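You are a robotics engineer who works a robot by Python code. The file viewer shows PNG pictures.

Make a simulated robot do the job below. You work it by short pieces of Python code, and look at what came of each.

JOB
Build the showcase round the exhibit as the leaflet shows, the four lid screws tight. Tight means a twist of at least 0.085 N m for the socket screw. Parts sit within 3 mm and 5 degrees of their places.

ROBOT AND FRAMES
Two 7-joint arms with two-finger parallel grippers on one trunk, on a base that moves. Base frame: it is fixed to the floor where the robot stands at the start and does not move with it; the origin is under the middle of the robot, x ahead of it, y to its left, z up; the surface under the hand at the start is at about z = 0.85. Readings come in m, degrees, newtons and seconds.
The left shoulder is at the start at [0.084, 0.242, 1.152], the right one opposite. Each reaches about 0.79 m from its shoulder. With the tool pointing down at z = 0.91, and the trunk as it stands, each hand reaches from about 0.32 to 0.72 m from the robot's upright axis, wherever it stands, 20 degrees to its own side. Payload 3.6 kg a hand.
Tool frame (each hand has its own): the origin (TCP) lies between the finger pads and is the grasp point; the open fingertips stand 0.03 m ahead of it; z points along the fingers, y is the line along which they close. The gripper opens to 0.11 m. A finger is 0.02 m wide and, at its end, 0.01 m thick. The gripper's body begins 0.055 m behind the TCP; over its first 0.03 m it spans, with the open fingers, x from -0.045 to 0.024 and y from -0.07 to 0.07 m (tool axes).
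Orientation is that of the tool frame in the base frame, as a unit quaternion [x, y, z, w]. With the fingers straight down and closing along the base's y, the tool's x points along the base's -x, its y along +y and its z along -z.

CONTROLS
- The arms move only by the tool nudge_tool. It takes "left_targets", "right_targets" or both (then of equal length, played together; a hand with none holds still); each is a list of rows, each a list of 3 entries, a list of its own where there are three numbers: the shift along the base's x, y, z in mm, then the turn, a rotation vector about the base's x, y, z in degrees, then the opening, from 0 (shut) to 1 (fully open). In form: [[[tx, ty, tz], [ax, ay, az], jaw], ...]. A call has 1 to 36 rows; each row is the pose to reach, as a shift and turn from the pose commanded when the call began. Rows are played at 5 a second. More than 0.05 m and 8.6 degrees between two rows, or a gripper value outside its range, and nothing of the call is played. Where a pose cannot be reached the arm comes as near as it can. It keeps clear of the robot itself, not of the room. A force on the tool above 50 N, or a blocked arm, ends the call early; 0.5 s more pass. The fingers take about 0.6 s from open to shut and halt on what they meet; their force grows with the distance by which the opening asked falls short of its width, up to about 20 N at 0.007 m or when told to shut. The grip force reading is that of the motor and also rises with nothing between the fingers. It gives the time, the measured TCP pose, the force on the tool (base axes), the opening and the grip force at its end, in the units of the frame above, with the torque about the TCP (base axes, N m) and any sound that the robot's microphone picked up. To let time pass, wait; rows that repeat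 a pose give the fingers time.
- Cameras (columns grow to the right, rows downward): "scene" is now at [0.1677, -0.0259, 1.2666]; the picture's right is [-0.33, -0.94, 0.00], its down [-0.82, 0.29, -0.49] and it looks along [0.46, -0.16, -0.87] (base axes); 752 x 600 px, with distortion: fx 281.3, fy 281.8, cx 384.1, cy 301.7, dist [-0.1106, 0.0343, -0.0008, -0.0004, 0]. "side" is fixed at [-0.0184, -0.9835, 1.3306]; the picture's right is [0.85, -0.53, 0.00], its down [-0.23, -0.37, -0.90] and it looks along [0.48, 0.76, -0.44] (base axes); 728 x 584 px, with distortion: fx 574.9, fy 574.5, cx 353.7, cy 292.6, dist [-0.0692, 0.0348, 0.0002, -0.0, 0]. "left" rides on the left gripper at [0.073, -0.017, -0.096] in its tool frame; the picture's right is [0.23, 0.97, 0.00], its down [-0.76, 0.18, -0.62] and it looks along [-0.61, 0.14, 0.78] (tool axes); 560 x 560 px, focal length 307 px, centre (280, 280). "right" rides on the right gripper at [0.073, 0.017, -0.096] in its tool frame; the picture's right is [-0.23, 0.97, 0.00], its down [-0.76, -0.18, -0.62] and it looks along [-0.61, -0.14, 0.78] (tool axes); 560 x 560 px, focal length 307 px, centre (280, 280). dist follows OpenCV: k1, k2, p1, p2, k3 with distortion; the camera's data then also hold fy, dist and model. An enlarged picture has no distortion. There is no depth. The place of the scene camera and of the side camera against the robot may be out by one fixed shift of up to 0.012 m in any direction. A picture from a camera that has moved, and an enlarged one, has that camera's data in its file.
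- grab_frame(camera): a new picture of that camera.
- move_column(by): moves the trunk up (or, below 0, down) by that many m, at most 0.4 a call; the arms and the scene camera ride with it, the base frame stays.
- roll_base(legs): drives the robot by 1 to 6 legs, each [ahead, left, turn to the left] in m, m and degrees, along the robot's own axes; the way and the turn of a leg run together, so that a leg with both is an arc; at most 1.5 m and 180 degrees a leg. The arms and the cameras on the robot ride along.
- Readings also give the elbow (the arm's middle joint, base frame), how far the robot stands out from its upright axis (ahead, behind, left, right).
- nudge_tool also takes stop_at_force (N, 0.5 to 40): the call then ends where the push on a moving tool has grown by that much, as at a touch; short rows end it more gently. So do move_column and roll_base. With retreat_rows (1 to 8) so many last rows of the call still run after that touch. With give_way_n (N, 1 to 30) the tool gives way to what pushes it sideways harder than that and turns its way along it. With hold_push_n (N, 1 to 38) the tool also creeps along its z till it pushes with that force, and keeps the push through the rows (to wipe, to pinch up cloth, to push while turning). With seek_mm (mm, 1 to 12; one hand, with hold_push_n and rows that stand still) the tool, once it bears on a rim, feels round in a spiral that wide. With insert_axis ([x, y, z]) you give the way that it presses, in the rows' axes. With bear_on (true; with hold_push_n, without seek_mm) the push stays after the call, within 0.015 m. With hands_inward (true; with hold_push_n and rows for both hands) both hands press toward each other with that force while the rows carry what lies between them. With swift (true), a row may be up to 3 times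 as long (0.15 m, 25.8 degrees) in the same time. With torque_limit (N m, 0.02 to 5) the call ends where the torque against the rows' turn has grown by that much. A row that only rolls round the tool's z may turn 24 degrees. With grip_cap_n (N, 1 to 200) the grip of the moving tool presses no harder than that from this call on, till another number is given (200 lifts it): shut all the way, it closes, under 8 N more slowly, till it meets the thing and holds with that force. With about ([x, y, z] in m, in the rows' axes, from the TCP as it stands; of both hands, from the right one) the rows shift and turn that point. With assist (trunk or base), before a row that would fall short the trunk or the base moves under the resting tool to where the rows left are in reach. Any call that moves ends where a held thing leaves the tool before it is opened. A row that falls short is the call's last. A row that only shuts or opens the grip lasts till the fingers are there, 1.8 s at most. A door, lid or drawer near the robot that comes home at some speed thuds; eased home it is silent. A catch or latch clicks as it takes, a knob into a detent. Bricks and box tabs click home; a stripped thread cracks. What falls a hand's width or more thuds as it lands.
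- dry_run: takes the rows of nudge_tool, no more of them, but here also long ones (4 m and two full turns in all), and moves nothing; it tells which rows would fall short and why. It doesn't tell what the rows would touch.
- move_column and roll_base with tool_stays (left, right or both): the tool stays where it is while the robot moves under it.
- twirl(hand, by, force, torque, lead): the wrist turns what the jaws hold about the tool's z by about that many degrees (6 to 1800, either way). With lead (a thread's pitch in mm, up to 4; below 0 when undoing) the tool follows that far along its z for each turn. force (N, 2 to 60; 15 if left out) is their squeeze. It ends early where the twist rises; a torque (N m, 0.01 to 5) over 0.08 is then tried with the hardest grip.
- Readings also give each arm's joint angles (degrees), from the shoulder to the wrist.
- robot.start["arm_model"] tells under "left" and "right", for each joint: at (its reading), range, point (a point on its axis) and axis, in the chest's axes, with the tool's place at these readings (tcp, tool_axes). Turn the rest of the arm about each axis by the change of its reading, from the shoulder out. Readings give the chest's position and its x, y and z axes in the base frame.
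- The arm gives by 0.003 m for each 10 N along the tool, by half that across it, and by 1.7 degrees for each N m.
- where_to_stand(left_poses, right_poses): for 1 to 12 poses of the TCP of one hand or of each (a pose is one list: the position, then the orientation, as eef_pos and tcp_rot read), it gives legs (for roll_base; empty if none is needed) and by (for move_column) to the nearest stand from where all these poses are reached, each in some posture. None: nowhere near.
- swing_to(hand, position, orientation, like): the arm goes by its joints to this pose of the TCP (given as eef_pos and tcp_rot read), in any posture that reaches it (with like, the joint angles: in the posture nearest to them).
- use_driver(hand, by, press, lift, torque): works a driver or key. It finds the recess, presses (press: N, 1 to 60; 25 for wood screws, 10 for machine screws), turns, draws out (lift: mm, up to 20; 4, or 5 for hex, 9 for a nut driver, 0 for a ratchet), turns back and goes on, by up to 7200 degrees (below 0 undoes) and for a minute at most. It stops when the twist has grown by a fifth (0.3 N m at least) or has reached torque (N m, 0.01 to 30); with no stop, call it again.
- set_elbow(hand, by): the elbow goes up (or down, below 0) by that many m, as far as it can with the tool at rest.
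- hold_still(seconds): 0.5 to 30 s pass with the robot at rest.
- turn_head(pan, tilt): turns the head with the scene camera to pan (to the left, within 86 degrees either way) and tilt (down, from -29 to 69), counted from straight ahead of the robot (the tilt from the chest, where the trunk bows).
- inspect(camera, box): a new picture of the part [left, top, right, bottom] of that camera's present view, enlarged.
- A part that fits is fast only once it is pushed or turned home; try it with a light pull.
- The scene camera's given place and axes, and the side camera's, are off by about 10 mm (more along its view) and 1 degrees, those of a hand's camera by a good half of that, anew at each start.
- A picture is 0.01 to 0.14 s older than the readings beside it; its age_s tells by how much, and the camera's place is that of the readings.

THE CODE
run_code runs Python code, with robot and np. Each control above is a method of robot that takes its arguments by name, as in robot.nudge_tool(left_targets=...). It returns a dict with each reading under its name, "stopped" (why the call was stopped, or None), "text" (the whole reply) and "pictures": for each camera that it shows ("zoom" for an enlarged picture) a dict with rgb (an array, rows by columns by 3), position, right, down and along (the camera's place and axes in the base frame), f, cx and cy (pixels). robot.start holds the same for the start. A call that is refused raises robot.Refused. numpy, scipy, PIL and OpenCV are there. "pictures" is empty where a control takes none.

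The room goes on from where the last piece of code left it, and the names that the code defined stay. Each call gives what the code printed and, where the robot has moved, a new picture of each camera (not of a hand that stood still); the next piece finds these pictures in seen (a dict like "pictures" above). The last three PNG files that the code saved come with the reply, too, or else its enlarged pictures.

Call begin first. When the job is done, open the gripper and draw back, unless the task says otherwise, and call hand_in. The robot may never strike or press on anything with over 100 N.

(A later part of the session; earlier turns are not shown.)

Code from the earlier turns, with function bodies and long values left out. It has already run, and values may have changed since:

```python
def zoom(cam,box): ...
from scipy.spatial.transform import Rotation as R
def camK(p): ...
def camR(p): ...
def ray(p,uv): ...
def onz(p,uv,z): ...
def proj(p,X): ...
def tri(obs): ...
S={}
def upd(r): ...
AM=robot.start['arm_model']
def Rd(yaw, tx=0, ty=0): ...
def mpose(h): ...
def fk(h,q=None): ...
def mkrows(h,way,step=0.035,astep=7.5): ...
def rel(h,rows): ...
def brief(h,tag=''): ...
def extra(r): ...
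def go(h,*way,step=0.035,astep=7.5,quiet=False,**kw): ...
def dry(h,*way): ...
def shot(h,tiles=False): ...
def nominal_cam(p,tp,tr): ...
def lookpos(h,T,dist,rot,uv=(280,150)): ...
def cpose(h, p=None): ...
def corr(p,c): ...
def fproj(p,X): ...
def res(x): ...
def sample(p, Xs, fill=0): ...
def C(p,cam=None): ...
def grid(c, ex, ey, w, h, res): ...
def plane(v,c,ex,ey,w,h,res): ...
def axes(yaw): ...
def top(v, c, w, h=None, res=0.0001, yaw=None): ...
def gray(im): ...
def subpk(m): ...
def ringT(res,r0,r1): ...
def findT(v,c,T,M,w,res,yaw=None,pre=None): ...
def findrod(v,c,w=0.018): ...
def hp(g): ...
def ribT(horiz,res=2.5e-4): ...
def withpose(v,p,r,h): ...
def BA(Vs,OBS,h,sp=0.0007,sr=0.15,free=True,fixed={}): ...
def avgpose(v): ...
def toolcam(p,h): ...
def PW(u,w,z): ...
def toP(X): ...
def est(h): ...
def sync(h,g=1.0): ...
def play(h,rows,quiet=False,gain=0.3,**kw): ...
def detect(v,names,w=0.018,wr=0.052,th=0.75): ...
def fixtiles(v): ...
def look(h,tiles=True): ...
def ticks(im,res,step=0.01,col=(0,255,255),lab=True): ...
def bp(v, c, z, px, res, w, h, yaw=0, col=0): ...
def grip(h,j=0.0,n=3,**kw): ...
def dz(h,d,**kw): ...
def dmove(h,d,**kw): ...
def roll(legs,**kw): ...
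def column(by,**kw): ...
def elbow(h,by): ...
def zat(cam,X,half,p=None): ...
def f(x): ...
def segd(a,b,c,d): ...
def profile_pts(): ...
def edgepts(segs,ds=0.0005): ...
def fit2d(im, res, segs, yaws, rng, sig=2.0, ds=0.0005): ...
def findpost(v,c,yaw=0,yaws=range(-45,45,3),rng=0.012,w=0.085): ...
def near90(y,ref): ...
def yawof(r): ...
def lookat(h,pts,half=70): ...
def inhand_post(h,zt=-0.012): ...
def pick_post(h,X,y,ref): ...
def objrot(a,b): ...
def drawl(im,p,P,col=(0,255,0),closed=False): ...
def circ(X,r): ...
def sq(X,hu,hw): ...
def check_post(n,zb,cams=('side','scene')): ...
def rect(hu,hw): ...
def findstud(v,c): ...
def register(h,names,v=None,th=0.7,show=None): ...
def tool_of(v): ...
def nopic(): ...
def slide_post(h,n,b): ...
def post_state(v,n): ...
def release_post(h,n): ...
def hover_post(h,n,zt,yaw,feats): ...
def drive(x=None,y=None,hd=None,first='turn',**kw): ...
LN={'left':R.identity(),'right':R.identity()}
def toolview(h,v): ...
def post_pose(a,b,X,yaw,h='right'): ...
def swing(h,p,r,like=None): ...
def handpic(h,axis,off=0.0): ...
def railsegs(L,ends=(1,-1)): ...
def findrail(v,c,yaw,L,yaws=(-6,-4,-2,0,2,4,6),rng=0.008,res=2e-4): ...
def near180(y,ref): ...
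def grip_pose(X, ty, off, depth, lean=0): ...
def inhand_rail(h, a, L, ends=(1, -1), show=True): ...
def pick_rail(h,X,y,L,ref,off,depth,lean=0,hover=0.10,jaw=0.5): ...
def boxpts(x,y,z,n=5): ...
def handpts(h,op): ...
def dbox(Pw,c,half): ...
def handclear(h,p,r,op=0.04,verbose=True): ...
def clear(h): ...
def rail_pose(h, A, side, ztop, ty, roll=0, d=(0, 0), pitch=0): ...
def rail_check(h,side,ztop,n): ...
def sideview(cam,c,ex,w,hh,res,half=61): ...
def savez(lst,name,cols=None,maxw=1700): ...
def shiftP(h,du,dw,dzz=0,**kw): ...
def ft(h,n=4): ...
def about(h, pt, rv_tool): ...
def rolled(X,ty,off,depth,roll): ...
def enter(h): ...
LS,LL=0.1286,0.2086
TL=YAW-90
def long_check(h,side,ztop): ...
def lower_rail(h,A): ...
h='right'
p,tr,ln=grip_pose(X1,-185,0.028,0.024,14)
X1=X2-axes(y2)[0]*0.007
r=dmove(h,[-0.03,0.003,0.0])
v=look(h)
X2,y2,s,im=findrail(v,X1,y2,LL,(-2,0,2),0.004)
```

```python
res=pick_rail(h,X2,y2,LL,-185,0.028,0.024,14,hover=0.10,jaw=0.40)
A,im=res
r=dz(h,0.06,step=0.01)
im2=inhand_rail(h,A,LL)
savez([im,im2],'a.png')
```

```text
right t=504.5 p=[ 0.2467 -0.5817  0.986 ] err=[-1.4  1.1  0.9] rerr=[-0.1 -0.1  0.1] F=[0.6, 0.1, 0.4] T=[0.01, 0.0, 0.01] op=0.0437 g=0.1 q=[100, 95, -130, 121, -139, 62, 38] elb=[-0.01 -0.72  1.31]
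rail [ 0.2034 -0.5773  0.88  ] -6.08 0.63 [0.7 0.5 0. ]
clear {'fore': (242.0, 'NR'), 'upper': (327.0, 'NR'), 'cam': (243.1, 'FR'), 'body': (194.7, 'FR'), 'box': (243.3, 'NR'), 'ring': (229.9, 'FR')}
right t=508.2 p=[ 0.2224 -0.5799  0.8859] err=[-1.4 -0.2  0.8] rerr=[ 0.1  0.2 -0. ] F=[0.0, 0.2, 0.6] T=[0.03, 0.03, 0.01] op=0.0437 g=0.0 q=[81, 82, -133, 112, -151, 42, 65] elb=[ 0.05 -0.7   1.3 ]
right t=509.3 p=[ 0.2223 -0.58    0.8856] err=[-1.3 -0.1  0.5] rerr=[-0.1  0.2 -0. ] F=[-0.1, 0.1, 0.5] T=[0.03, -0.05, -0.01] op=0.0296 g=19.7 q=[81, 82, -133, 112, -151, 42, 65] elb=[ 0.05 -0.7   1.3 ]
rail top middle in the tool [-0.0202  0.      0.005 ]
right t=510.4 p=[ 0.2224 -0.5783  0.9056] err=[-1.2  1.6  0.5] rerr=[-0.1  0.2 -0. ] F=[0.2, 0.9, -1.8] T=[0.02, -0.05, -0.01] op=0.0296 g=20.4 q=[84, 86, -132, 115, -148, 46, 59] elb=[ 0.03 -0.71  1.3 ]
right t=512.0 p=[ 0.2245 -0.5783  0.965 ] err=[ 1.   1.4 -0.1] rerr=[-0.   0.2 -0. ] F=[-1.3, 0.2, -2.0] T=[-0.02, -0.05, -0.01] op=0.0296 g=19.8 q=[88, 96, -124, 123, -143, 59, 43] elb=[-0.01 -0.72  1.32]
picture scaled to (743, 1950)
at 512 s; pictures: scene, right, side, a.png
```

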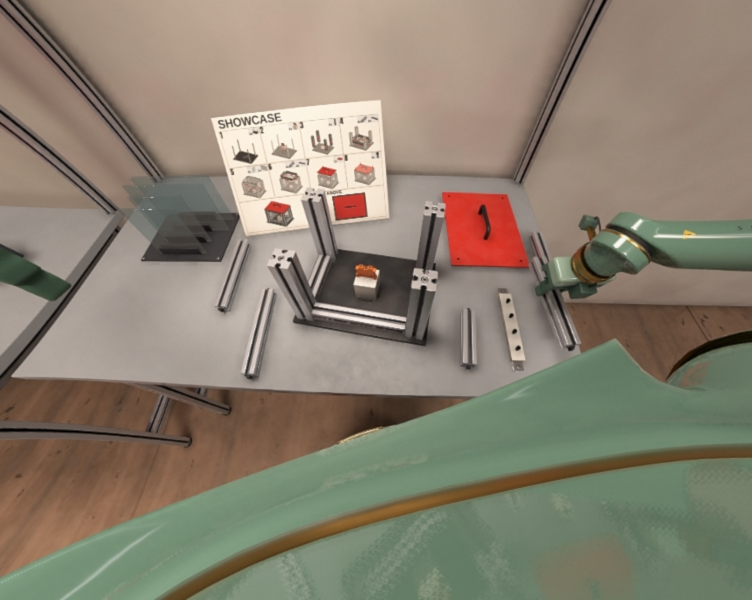

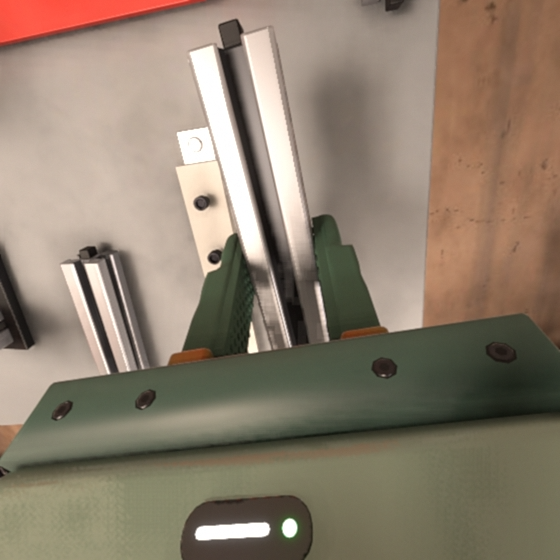

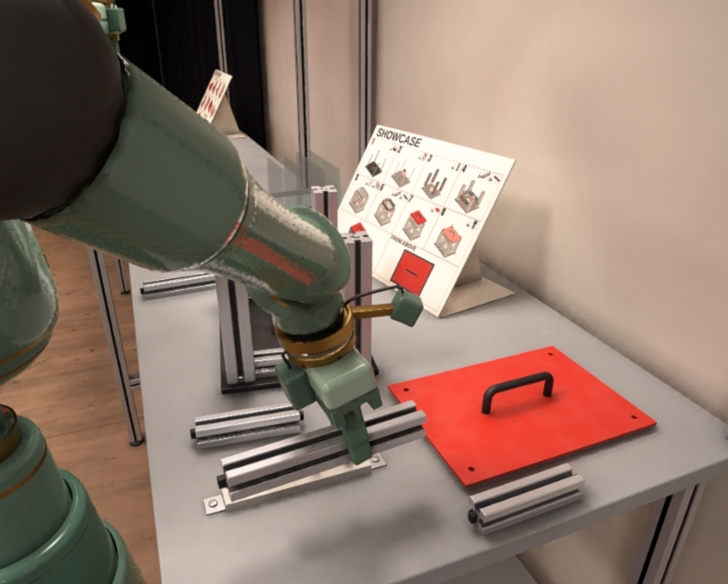

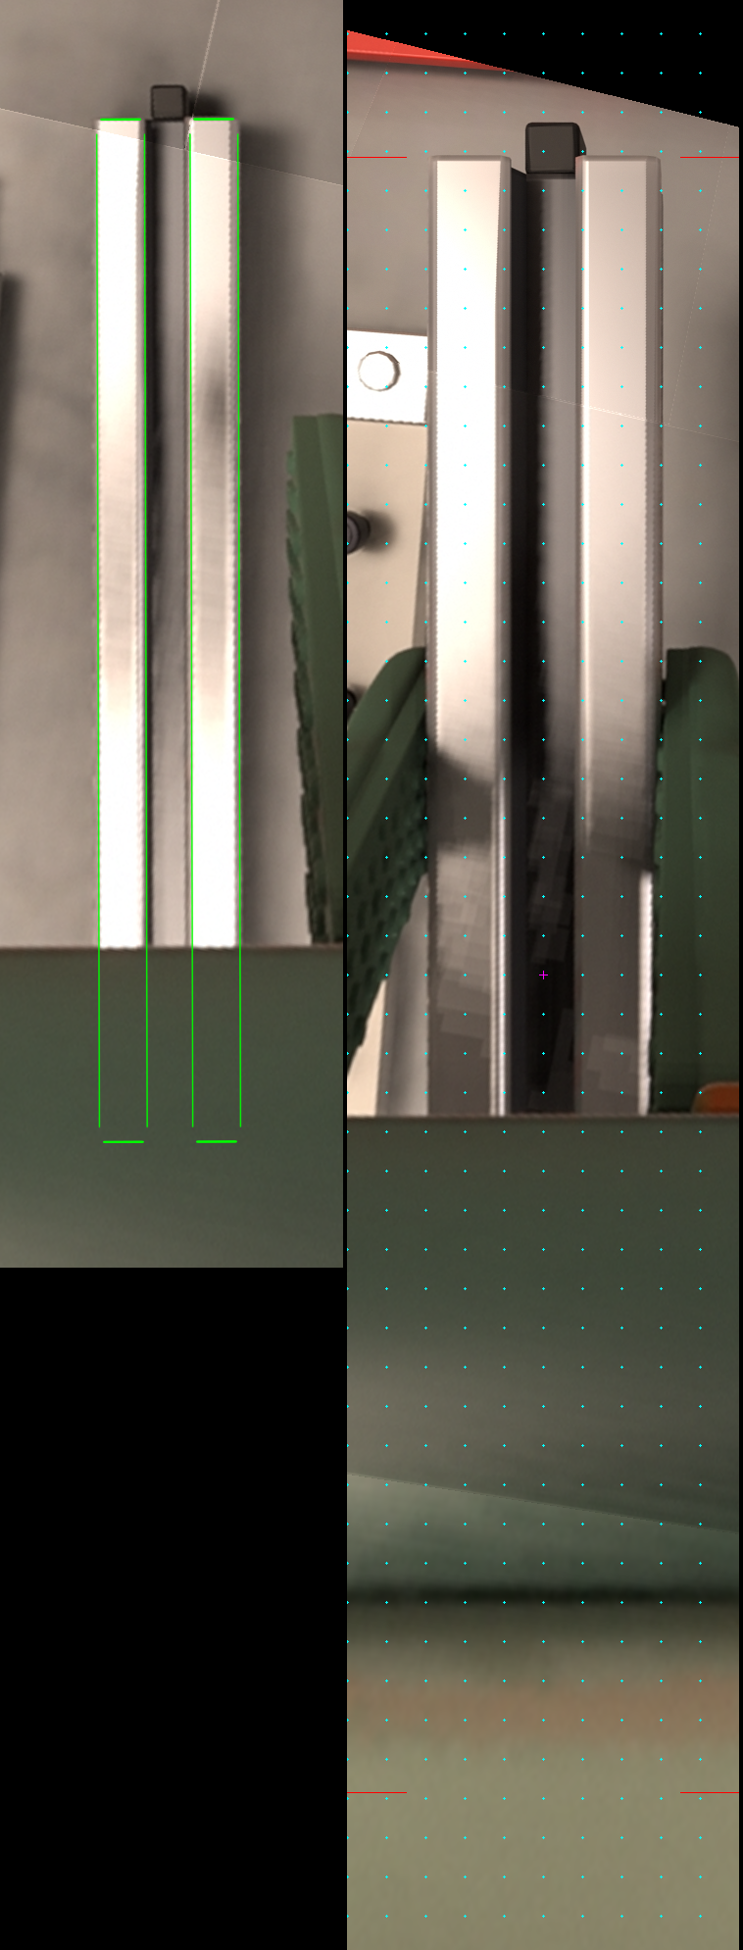

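```python
r=go(h,(np.array([0.27,-0.56,1.06]),),(np.array([0.29,-0.50,1.16]),Rd(-165)*LN[h]),step=0.025)
print(S['stands out'])
drive(-0.043,-0.225,10,first='move')
p,tr=rail_pose(h,A,'F',1.125,TL)
print(p,est(h)[0])
r=go(h,(p+[0,0,0.02],tr),step=0.025,astep=5)
clear(h)
```

```text
right t=514.4 p=[ 0.2903 -0.4983  1.1608] err=[0.3 1.7 0.8] rerr=[-0.1 -0.   0. ] F=[-0.2, 0.0, -2.1] T=[0.04, -0.05, -0.02] op=0.0296 g=19.6 q=[101, 88, -95, 127, -125, 97, 5] elb=[ 0.04 -0.71  1.33]
[0.438, 0.32, 0.571, 0.618]
base [-0.0411, -0.2248, 10.1] stopped None chest [-0.0239, -0.2219, 1.3281]
[ 0.4298 -0.2089  1.13  ] [ 0.3854 -0.5454  1.1611]
right t=519.8 p=[ 0.4294 -0.2048  1.149 ] err=[-0.4  4.1 -1. ] rerr=[-0.2  0.1  0.1] F=[0.2, -0.6, -0.9] T=[-0.02, -0.01, 0.0] op=0.0296 g=20.2 q=[95, 28, -93, 100, -117, 89, -15] elb=[ 0.34 -0.53  1.34]
clear {'fore': (230.0, 'FR'), 'upper': (266.0, 'FR'), 'cam': (204.0, 'FL'), 'body': (161.6, 'FR'), 'box': (152.8, 'FR'), 'ring': (199.1, 'FR')}
at 520 s; pictures: scene, right, left, side
```

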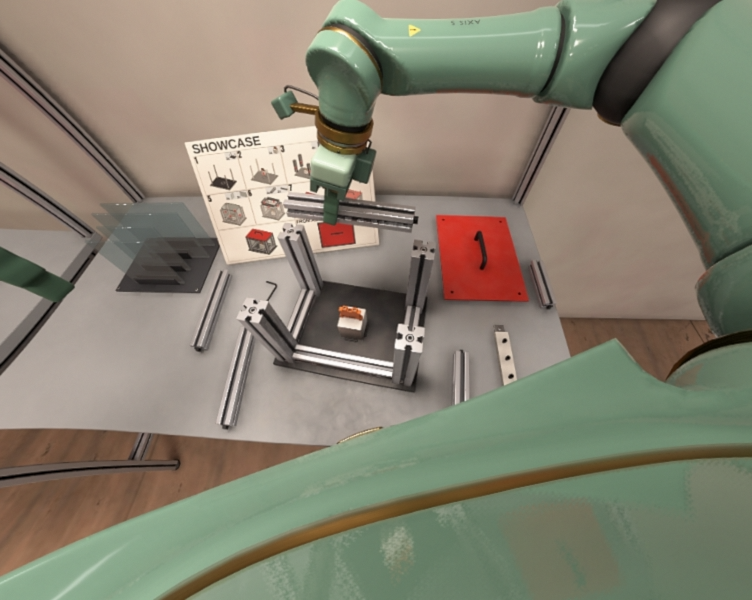

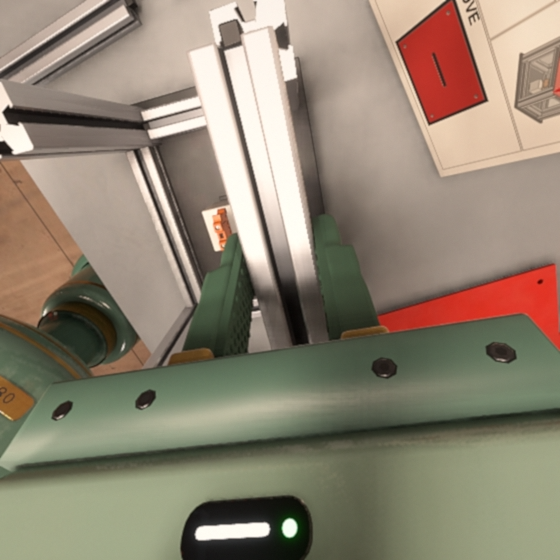

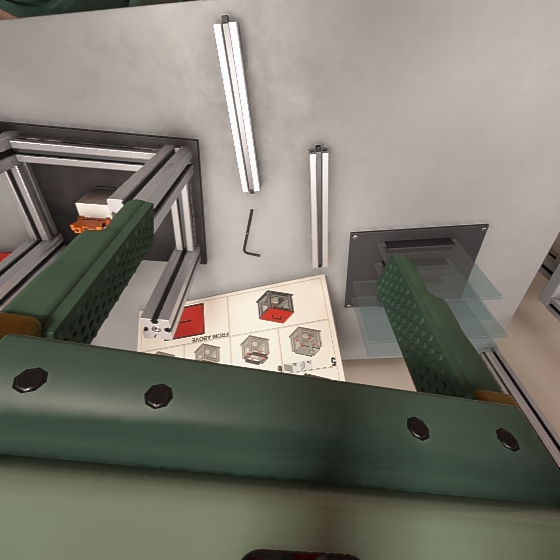

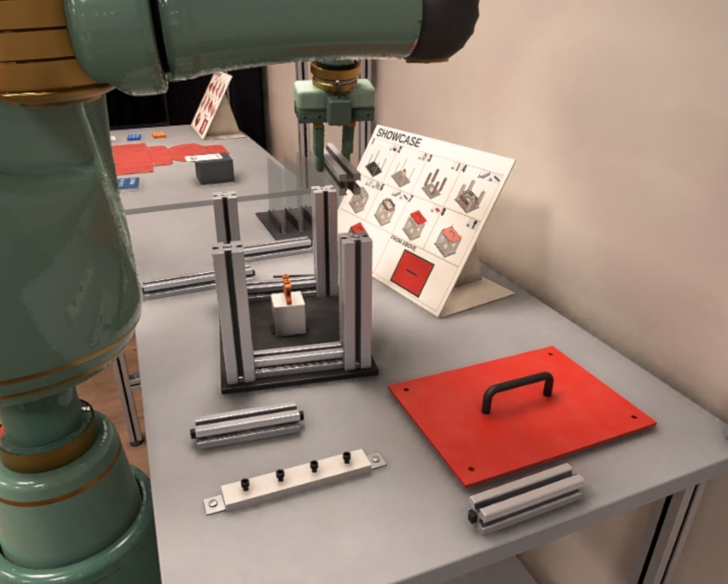

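```python
elbow(h,0.10)
p,tr=rail_pose(h,A,'F',1.11,TL); go(h,(p,tr),step=0.01); dz(h,0)
p,tr=rail_pose(h,A,'F',1.0975,TL); go(h,(p,tr),step=0.003,stop_at_force=3,gain=0)
print(toP(est(h)[0]),toP(p))
savez(long_check(h,'F',1.0975),'a.png',3)
```

```text
right t=521.0 p=[ 0.4304 -0.207   1.1496] err=[ 0.8  0.6 -0. ] rerr=[-0.1  0.1 -0. ] F=[0.2, 0.2, -1.7] T=[0.03, 0.01, 0.0] op=0.0296 g=20.4 q=[120, 22, -124, 100, -85, 60, -10] elb=[ 0.32 -0.5   1.44]
right t=522.3 p=[ 0.4291 -0.2084  1.115 ] err=[-0.7  0.5 -0. ] rerr=[-0.1  0.   0.1] F=[0.6, -0.6, -2.6] T=[0.04, -0.02, 0.02] op=0.0296 g=20.0 q=[116, 21, -125, 100, -88, 56, -6] elb=[ 0.33 -0.5   1.43]
right t=522.8 p=[ 0.4294 -0.2088  1.1148] err=[-0.1  0.2 -0.1] rerr=[-0.1  0.1 -0.1] F=[0.7, -0.2, -2.4] T=[0.02, -0.04, 0.06] op=0.0296 g=20.5 q=[116, 21, -125, 100, -88, 56, -6] elb=[ 0.33 -0.5   1.43]
right t=524.5 p=[ 0.4289 -0.209   1.1013] err=[-0.9 -0.1 -1.2] rerr=[-0.1  0.1  0.2] F=[0.0, 0.7, -2.1] T=[0.02, -0.03, 0.01] op=0.0296 g=19.8 q=[114, 21, -126, 100, -90, 55, -6] elb=[ 0.33 -0.5   1.42]
[0.0845 0.02   1.1017] [0.085  0.0202 1.1025]
at 524 s; pictures: scene, right, side, a.png
```

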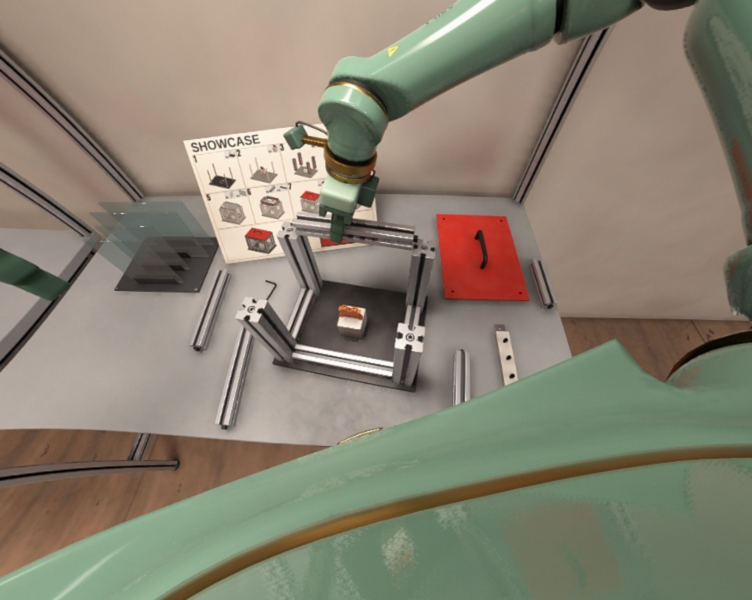

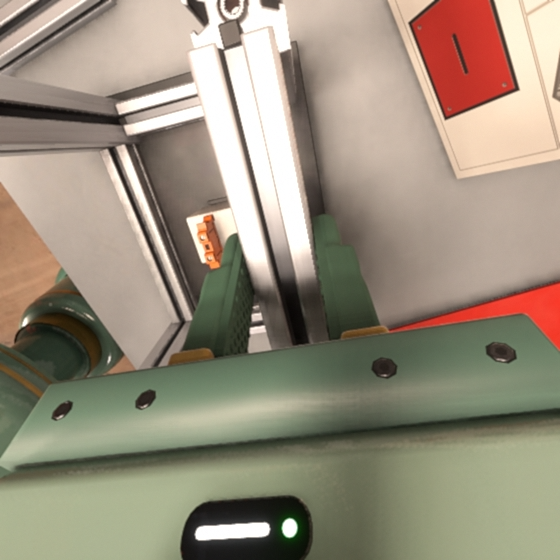

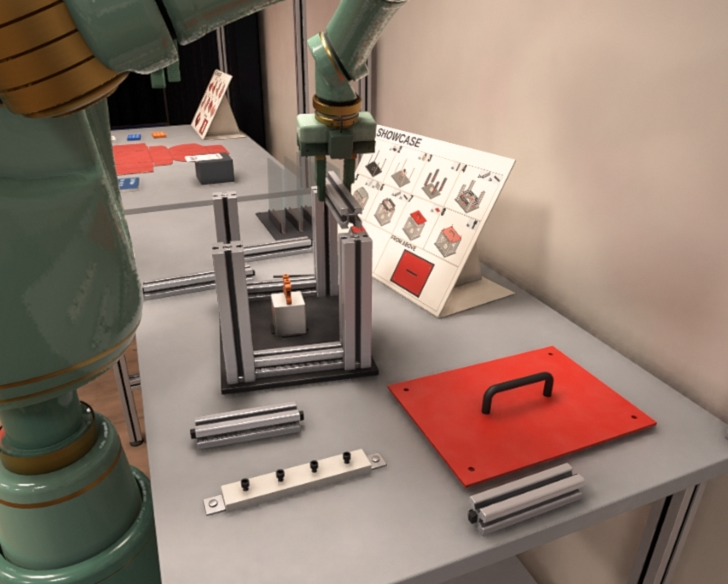

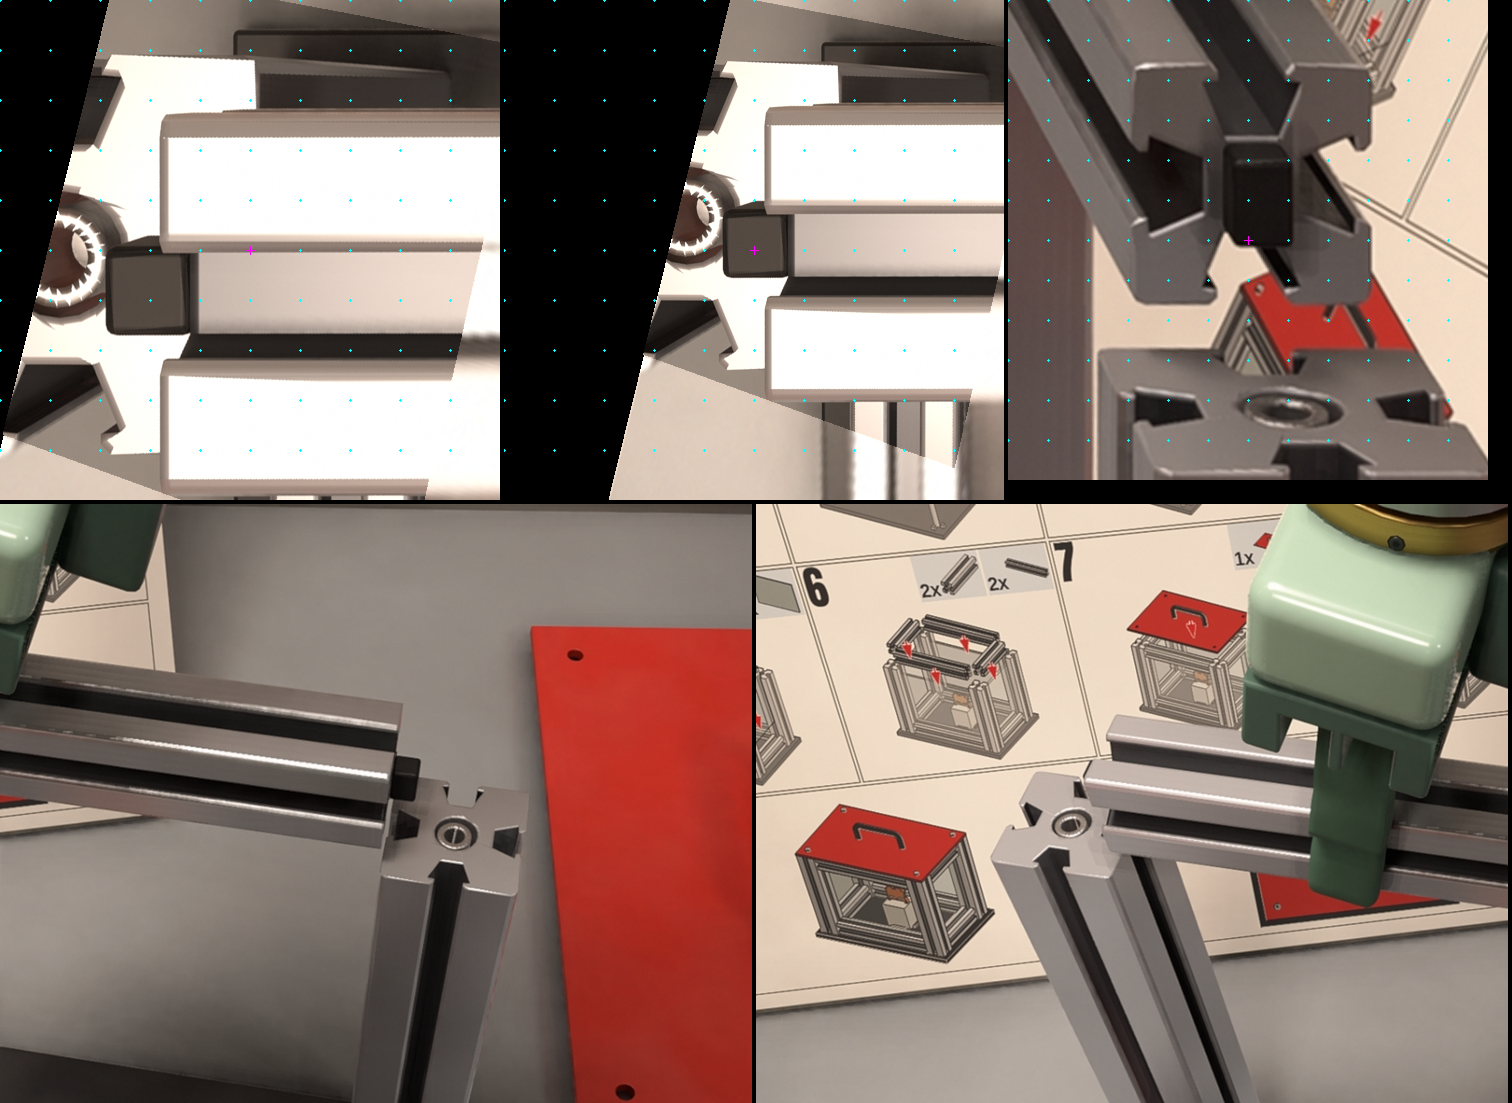

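```python
shiftP(h,0.2,0.3,-2.5)
ok=enter(h); print(ok, toP(est(h)[0]))
savez(long_check(h,'F',est(h)[0][2]-A[2]),'a.png',3)
```

```text
right t=524.9 p=[ 0.4314 -0.2081  1.1009] err=[1.4 0.6 0.9] rerr=[-0.1  0.   0.1] F=[0.3, -0.3, -1.9] T=[0.05, 0.03, -0.04] op=0.0296 g=20.3 q=[114, 21, -126, 100, -90, 55, -6] elb=[ 0.33 -0.5   1.42]
right t=526.6 p=[ 0.4311 -0.2082  1.0926] err=[ 1.1  0.5 -0.4] rerr=[-0.1  0.   0.1] F=[0.5, 0.6, -1.6] T=[0.04, 0.0, -0.02] op=0.0296 g=19.9 q=[113, 21, -126, 100, -90, 54, -5] elb=[ 0.34 -0.49  1.42]
right t=528.8 p=[ 0.4298 -0.2077  1.0643] err=[-0.2  1.  -1.7] rerr=[-0.1  0.   0.1] F=[-0.3, -0.6, -1.4] T=[-0.01, 0.03, -0.02] op=0.0296 g=20.3 q=[110, 20, -127, 98, -93, 51, -3] elb=[ 0.34 -0.49  1.4 ]
True [0.0854 0.0205 1.0646]
at 529 s; pictures: scene, right, side, a.png
```

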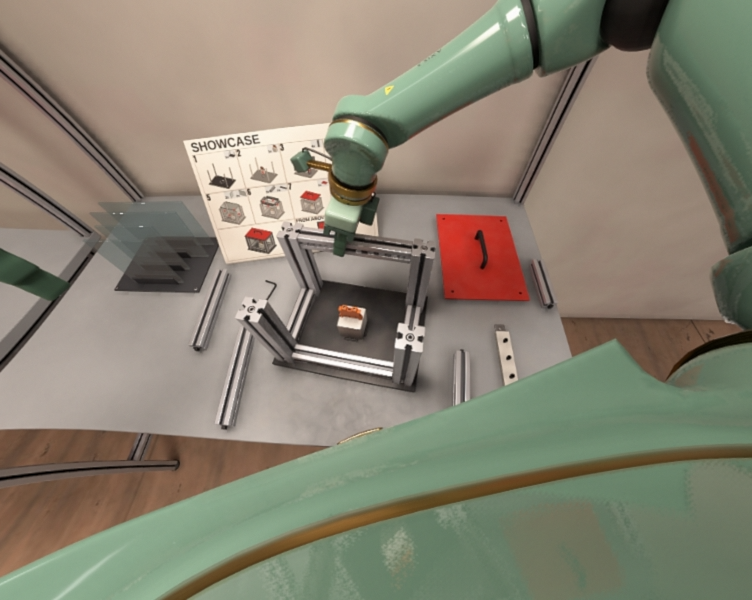

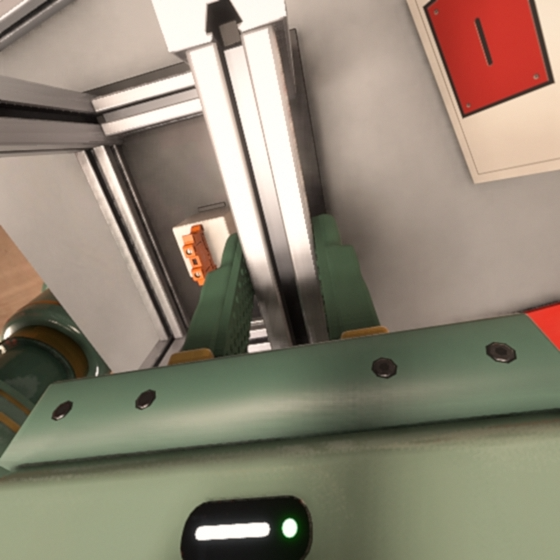

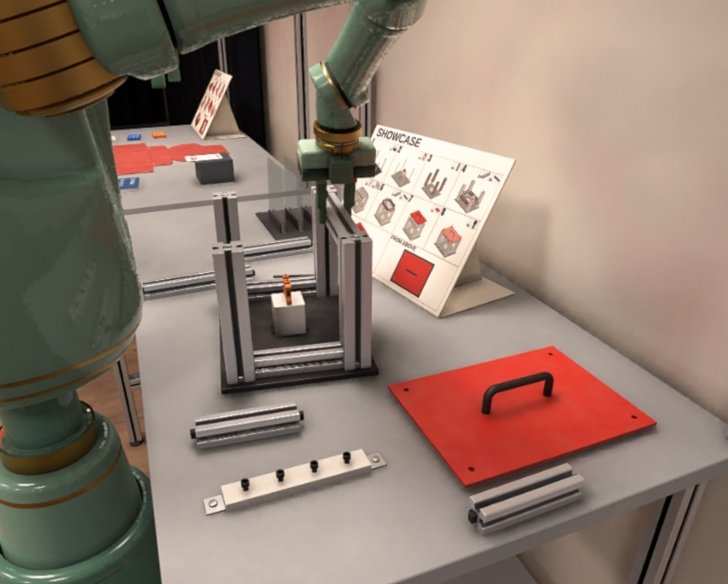

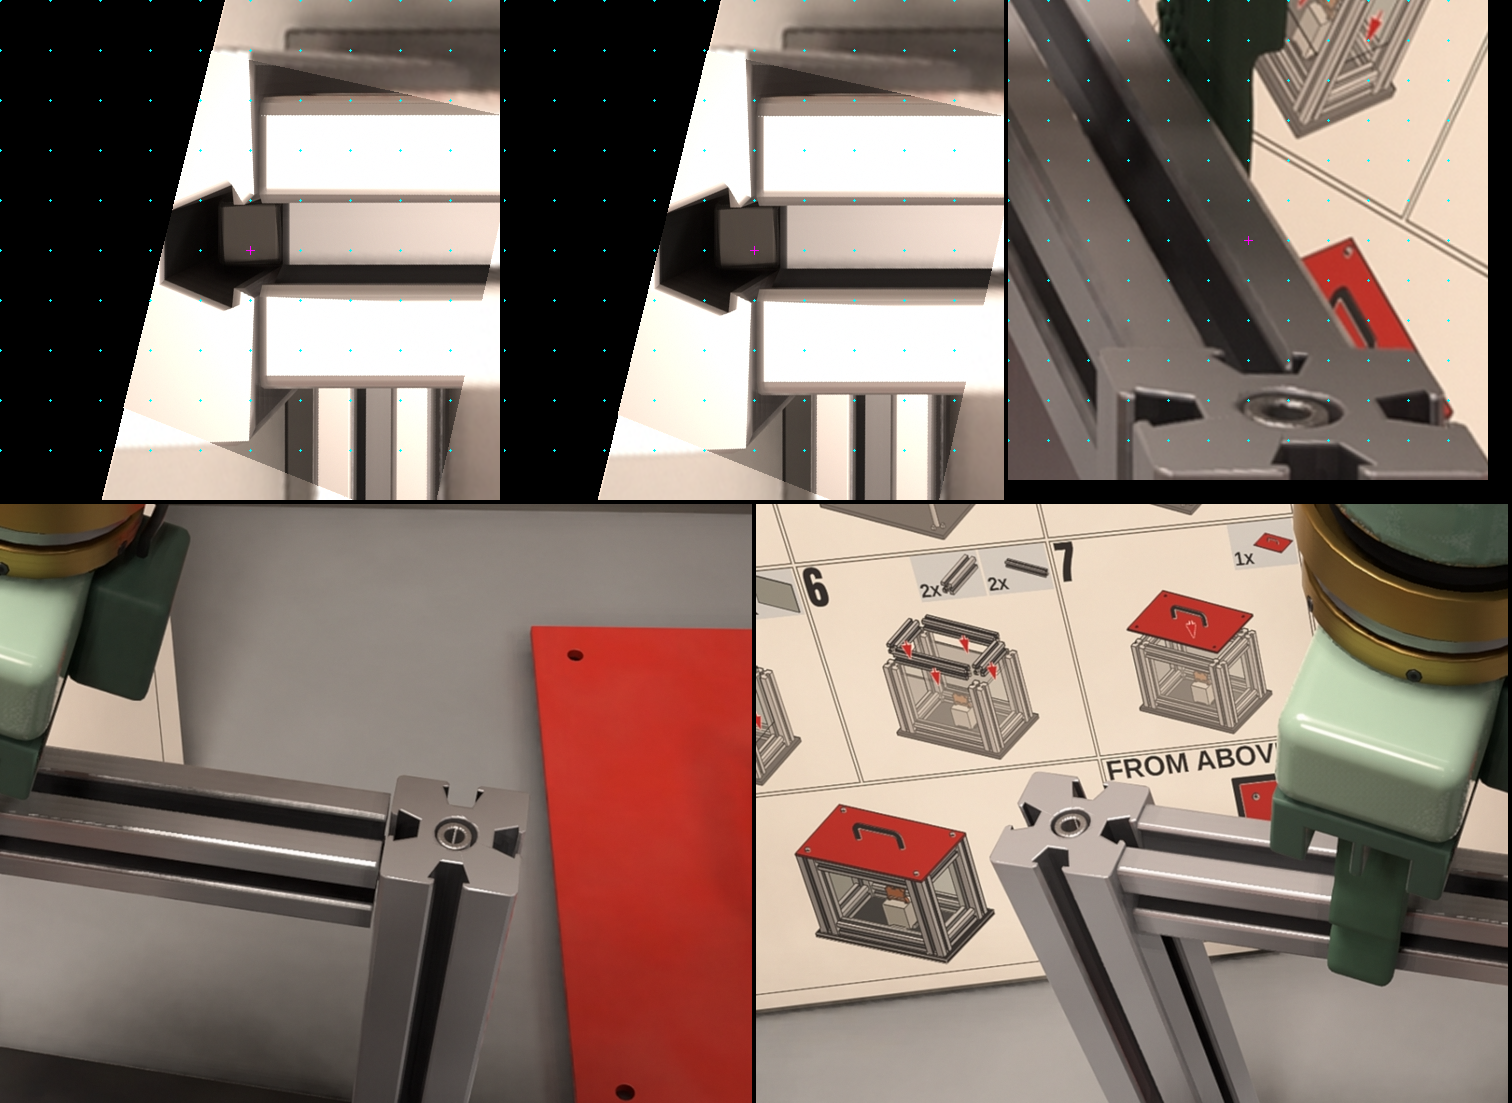

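```python
shiftP(h,-0.4,0,0,quiet=True)
ok=lower_rail(h,A); print(ok, toP(est(h)[0]))
```

```text
right t=533.9 p=[ 0.4298 -0.208   0.9559] err=[ 0.1  0.6 -0.6] rerr=[-0.1  0.   0.1] F=[-0.7, -0.7, -2.3] T=[0.04, -0.05, 0.02] op=0.0296 g=20.4 q=[95, 16, -129, 89, -103, 44, 2] elb=[ 0.35 -0.47  1.32]
clear {'fore': (70.0, 'FR'), 'upper': (219.0, 'FR'), 'cam': (26.4, 'FL'), 'body': (47.4, 'blk'), 'box': (57.2, 'FR'), 'ring': (61.8, 'FR')}
right t=536.4 p=[ 0.4291 -0.2077  0.9066] err=[-0.6  0.9 -1.4] rerr=[-0.1  0.1  0.1] F=[0.2, -0.3, -2.1] T=[0.05, 0.0, 0.02] op=0.0296 g=20.3 q=[87, 15, -128, 82, -106, 42, 1] elb=[ 0.35 -0.46  1.28]
clear {'fore': (34.0, 'FR'), 'upper': (179.0, 'FR'), 'cam': (15.7, 'FL'), 'body': (25.8, 'blk'), 'box': (56.7, 'ex'), 'ring': (54.9, 'FR')}
   >> stopped in row 14 (right hand): the force on the tool changed by as much as was asked; the commanded pose now lies on the row's line, as far along as the tool got
STOP right t=539.8 p=[ 0.4302 -0.2078  0.8957] err=[  0.5   0.8 -12.3] rerr=[-0.1  0.1  0. ] F=[-0.3, 0.1, -1.2] T=[0.04, -0.01, -0.02] op=0.0296 g=20.0 q=[86, 15, -128, 81, -106, 41, 1] elb=[ 0.35 -0.46  1.27]
top z 0.8915745795551997
True [0.0861 0.0203 0.8966]
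at 540 s; pictures: scene, right, side
```

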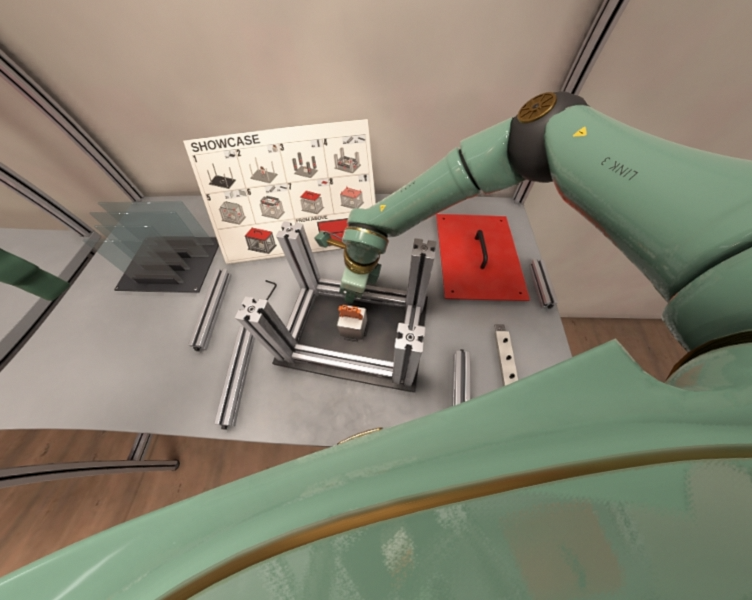

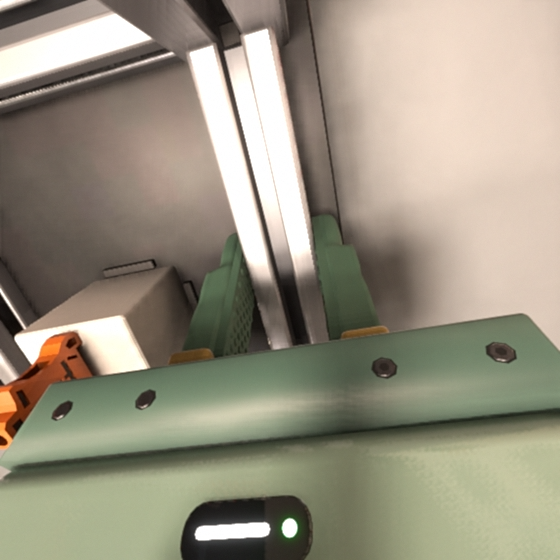

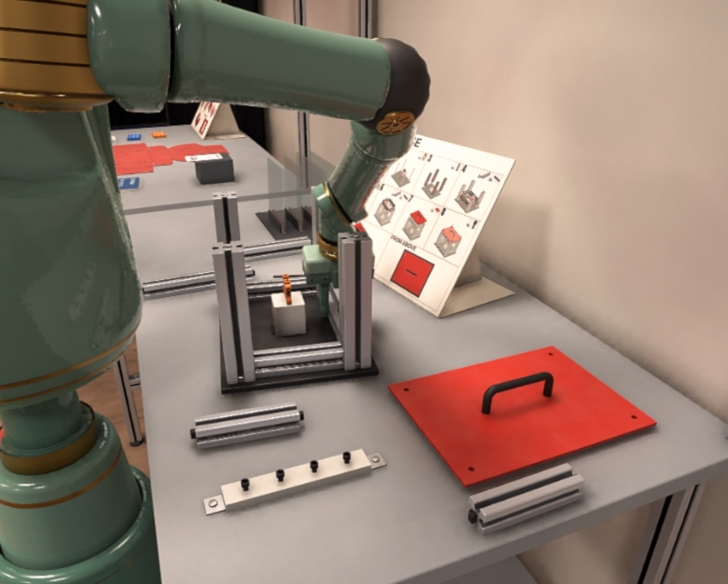

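```python
grip(h,0.42)
r=dz(h,0.07,step=0.007,stop_at_force=4,gain=0); clear(h)
if not r['bad']:
    r=dz(h,0.19,step=0.012,stop_at_force=4,gain=0); clear(h)
LN[h]=R.identity()
savez([zoom('scene',[190,150,310,246]),zoom('scene',[80,185,230,305]),zoom('side',[230,130,370,242])],'a.png',2)
```

```text
right t=540.8 p=[ 0.4298 -0.2079  0.8953] err=[-1.1  1.3 -1.3] rerr=[-0.1  0.  -0. ] F=[1.0, -0.5, 0.1] T=[0.01, -0.01, 0.0] op=0.0459 g=0.2 q=[86, 15, -128, 81, -106, 41, 1] elb=[ 0.34 -0.46  1.27]
right t=543.9 p=[ 0.4299 -0.2085  0.9665] err=[-1.   0.7 -0.1] rerr=[-0.2 -0.  -0. ] F=[0.5, 0.8, -0.1] T=[0.0, -0.01, -0.01] op=0.0459 g=0.0 q=[95, 18, -126, 91, -104, 47, 1] elb=[ 0.35 -0.48  1.32]
clear {'fore': (78.0, 'FR'), 'upper': (223.0, 'FR'), 'cam': (31.7, 'FL'), 'body': (57.0, 'blk'), 'box': (57.1, 'FR'), 'ring': (64.1, 'FR')}
right t=551.9 p=[ 0.4299 -0.2082  1.1558] err=[-1.   1.  -0.8] rerr=[-0.2 -0.  -0. ] F=[0.9, 0.2, 0.3] T=[0.01, -0.01, 0.0] op=0.0459 g=0.1 q=[117, 24, -119, 100, -90, 65, -10] elb=[ 0.33 -0.51  1.44]
clear {'fore': (249.0, 'FR'), 'upper': (285.0, 'NR'), 'cam': (211.1, 'FL'), 'body': (166.9, 'FR'), 'box': (158.7, 'FR'), 'ring': (205.4, 'FR')}
at 552 s; pictures: scene, right, side, a.png
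```

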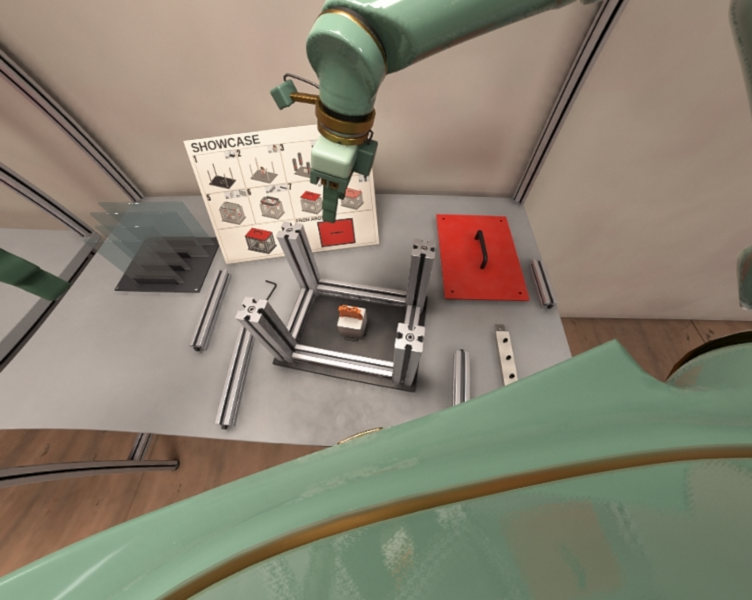

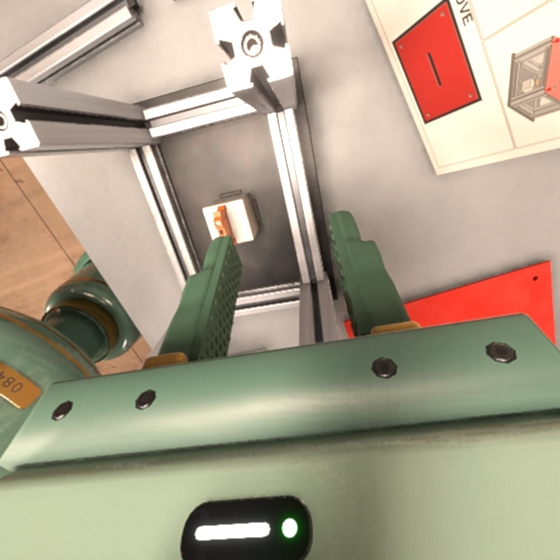

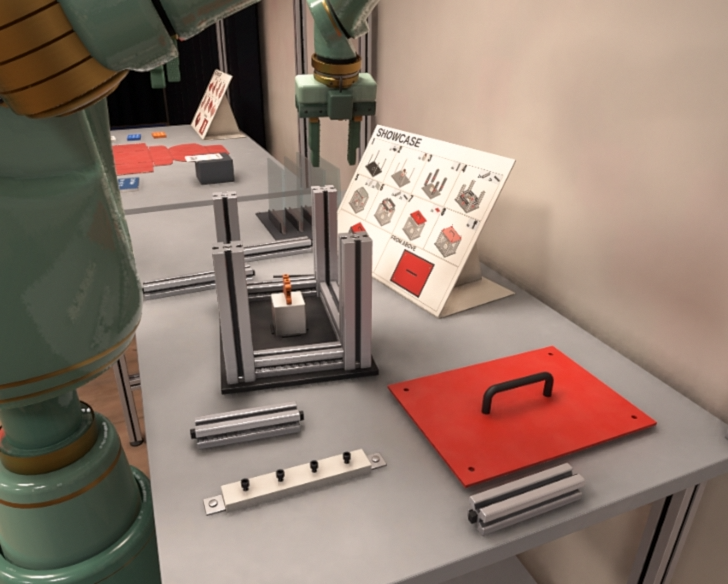

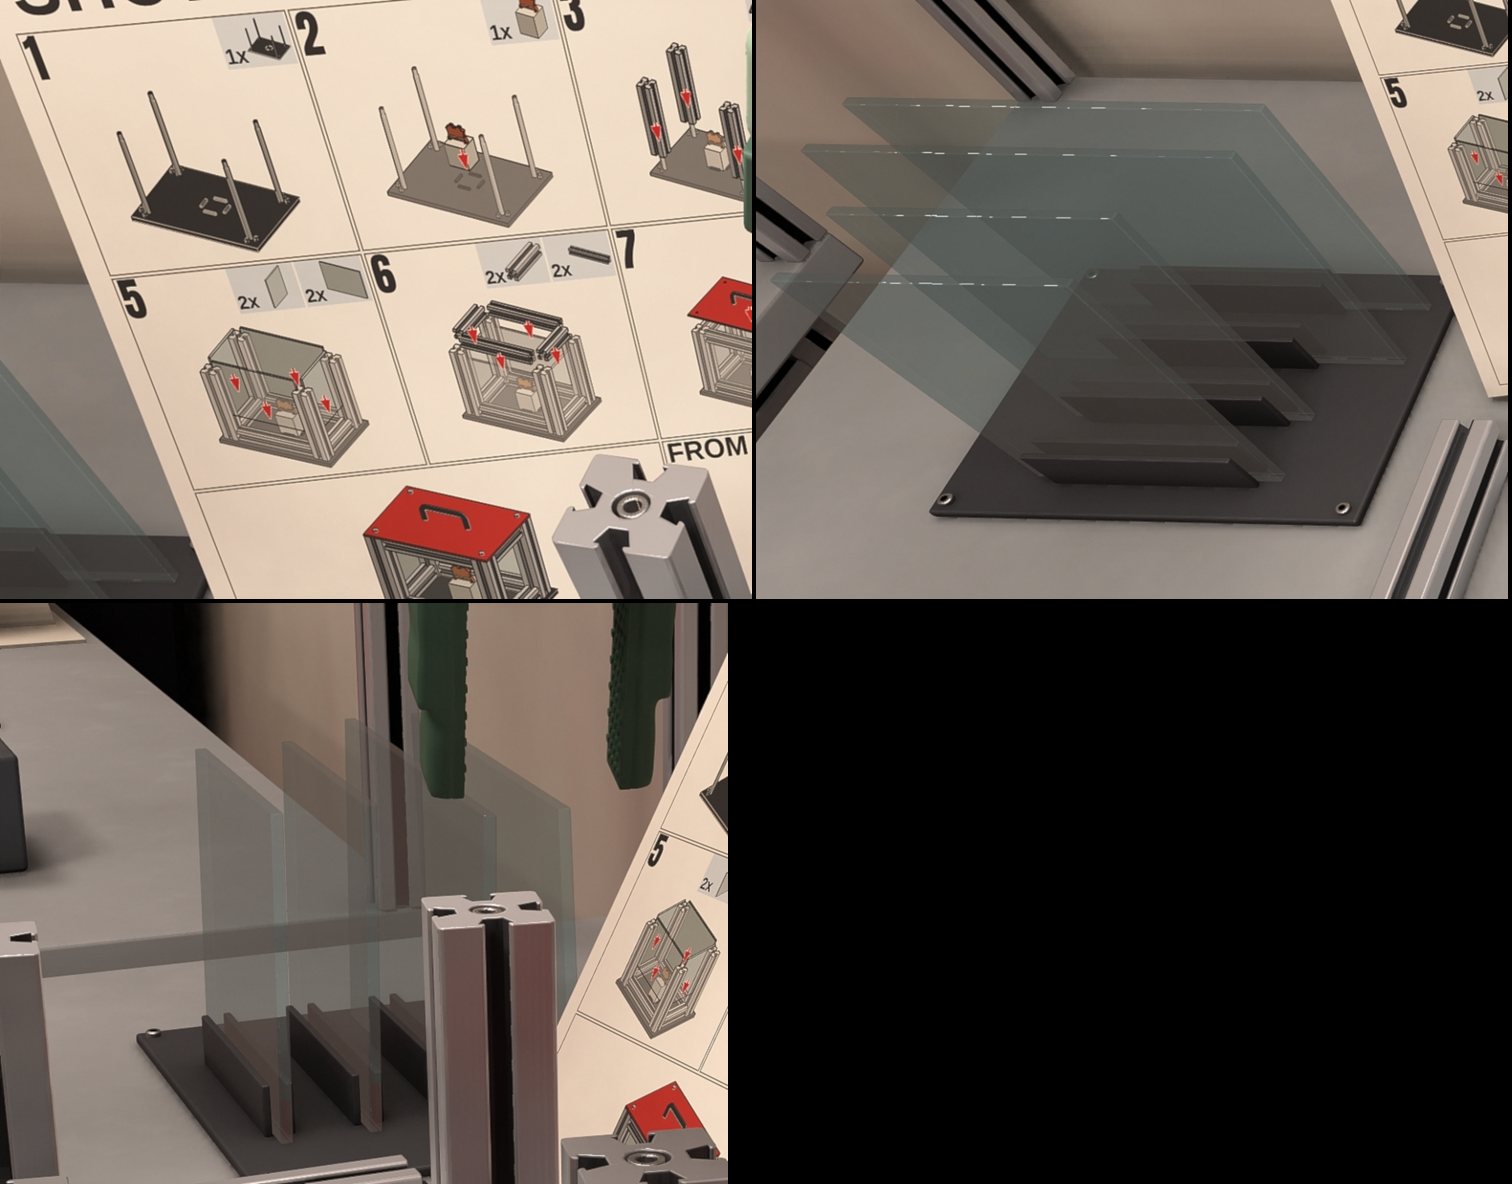

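```python
def RB(x,y,z):
    bx,by,bh=S['robot x, y, heading']; return np.array([bx,by,0])+R.from_euler('z',bh,degrees=True).apply([x,y,z])
def HD(): return S['robot x, y, heading'][2]
r=go('right',(np.array([0.40,-0.30,1.22]),Rd(-125)),(RB(0.36,-0.36,1.24),Rd(-150),0.5),step=0.035)
brief('left'); print(S['trunk travel left (down, up)'],S['chest position'],S['chest axes'],S['stands out'])
P,_=fk('left'); print(P.round(3)); print(np.degrees((est('left')[1]*Rd(0).inv()).as_rotvec()))
print([ (a,b) for a,b in zip(AM['left']['at'],AM['left']['range'])])
```

```text
right t=554.6 p=[ 0.3753 -0.517   1.2398] err=[-1.2 -0.9 -0.2] rerr=[ 0.3 -0.3  0. ] F=[1.0, -0.4, 0.7] T=[-0.01, -0.02, 0.0] op=0.0547 g=0.1 q=[141, 72, -125, 118, -111, 114, -16] elb=[ 0.18 -0.73  1.4 ]
left t=554.6 p=[0.277  0.1139 1.2614] err=[ 1.2 -0.9  1. ] rerr=[-0.1 -0.  -0.1] F=[0.6, 0.7, 0.4] T=[0.03, -0.01, 0.0] op=0.1099 g=0.1 q=[120, 62, -98, 118, 150, -121, 60] elb=[0.06 0.3  1.4 ]
[-0.44, 0.323] [-0.0238, -0.2217, 1.3276] [[0.9836, 0.1727, -0.0516], [-0.1729, 0.9849, 0.0002], [0.0508, 0.0087, 0.9987]] [0.46, 0.307, 0.57, 0.605]
[[-0.035 -0.047  1.327]
 [-0.047  0.02   1.327]
 [-0.022  0.108  1.347]
 [ 0.062  0.304  1.402]
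 [ 0.143  0.257  1.424]
 [ 0.276  0.116  1.452]
 [ 0.276  0.115  1.397]
 [ 0.276  0.115  1.262]]
[ -0.2106  -0.0697 -28.4861]
[(126.05, [-66.0, 170.0]), (44.23, [-23.0, 147.0]), (-93.79, [-147.0, 147.0]), (102.16, [2.0, 144.0]), (154.63, [-164.0, 164.0]), (-124.28, [-164.0, 164.0]), (102.64, [-172.0, 172.0])]
at 555 s; pictures: scene, right, side
```

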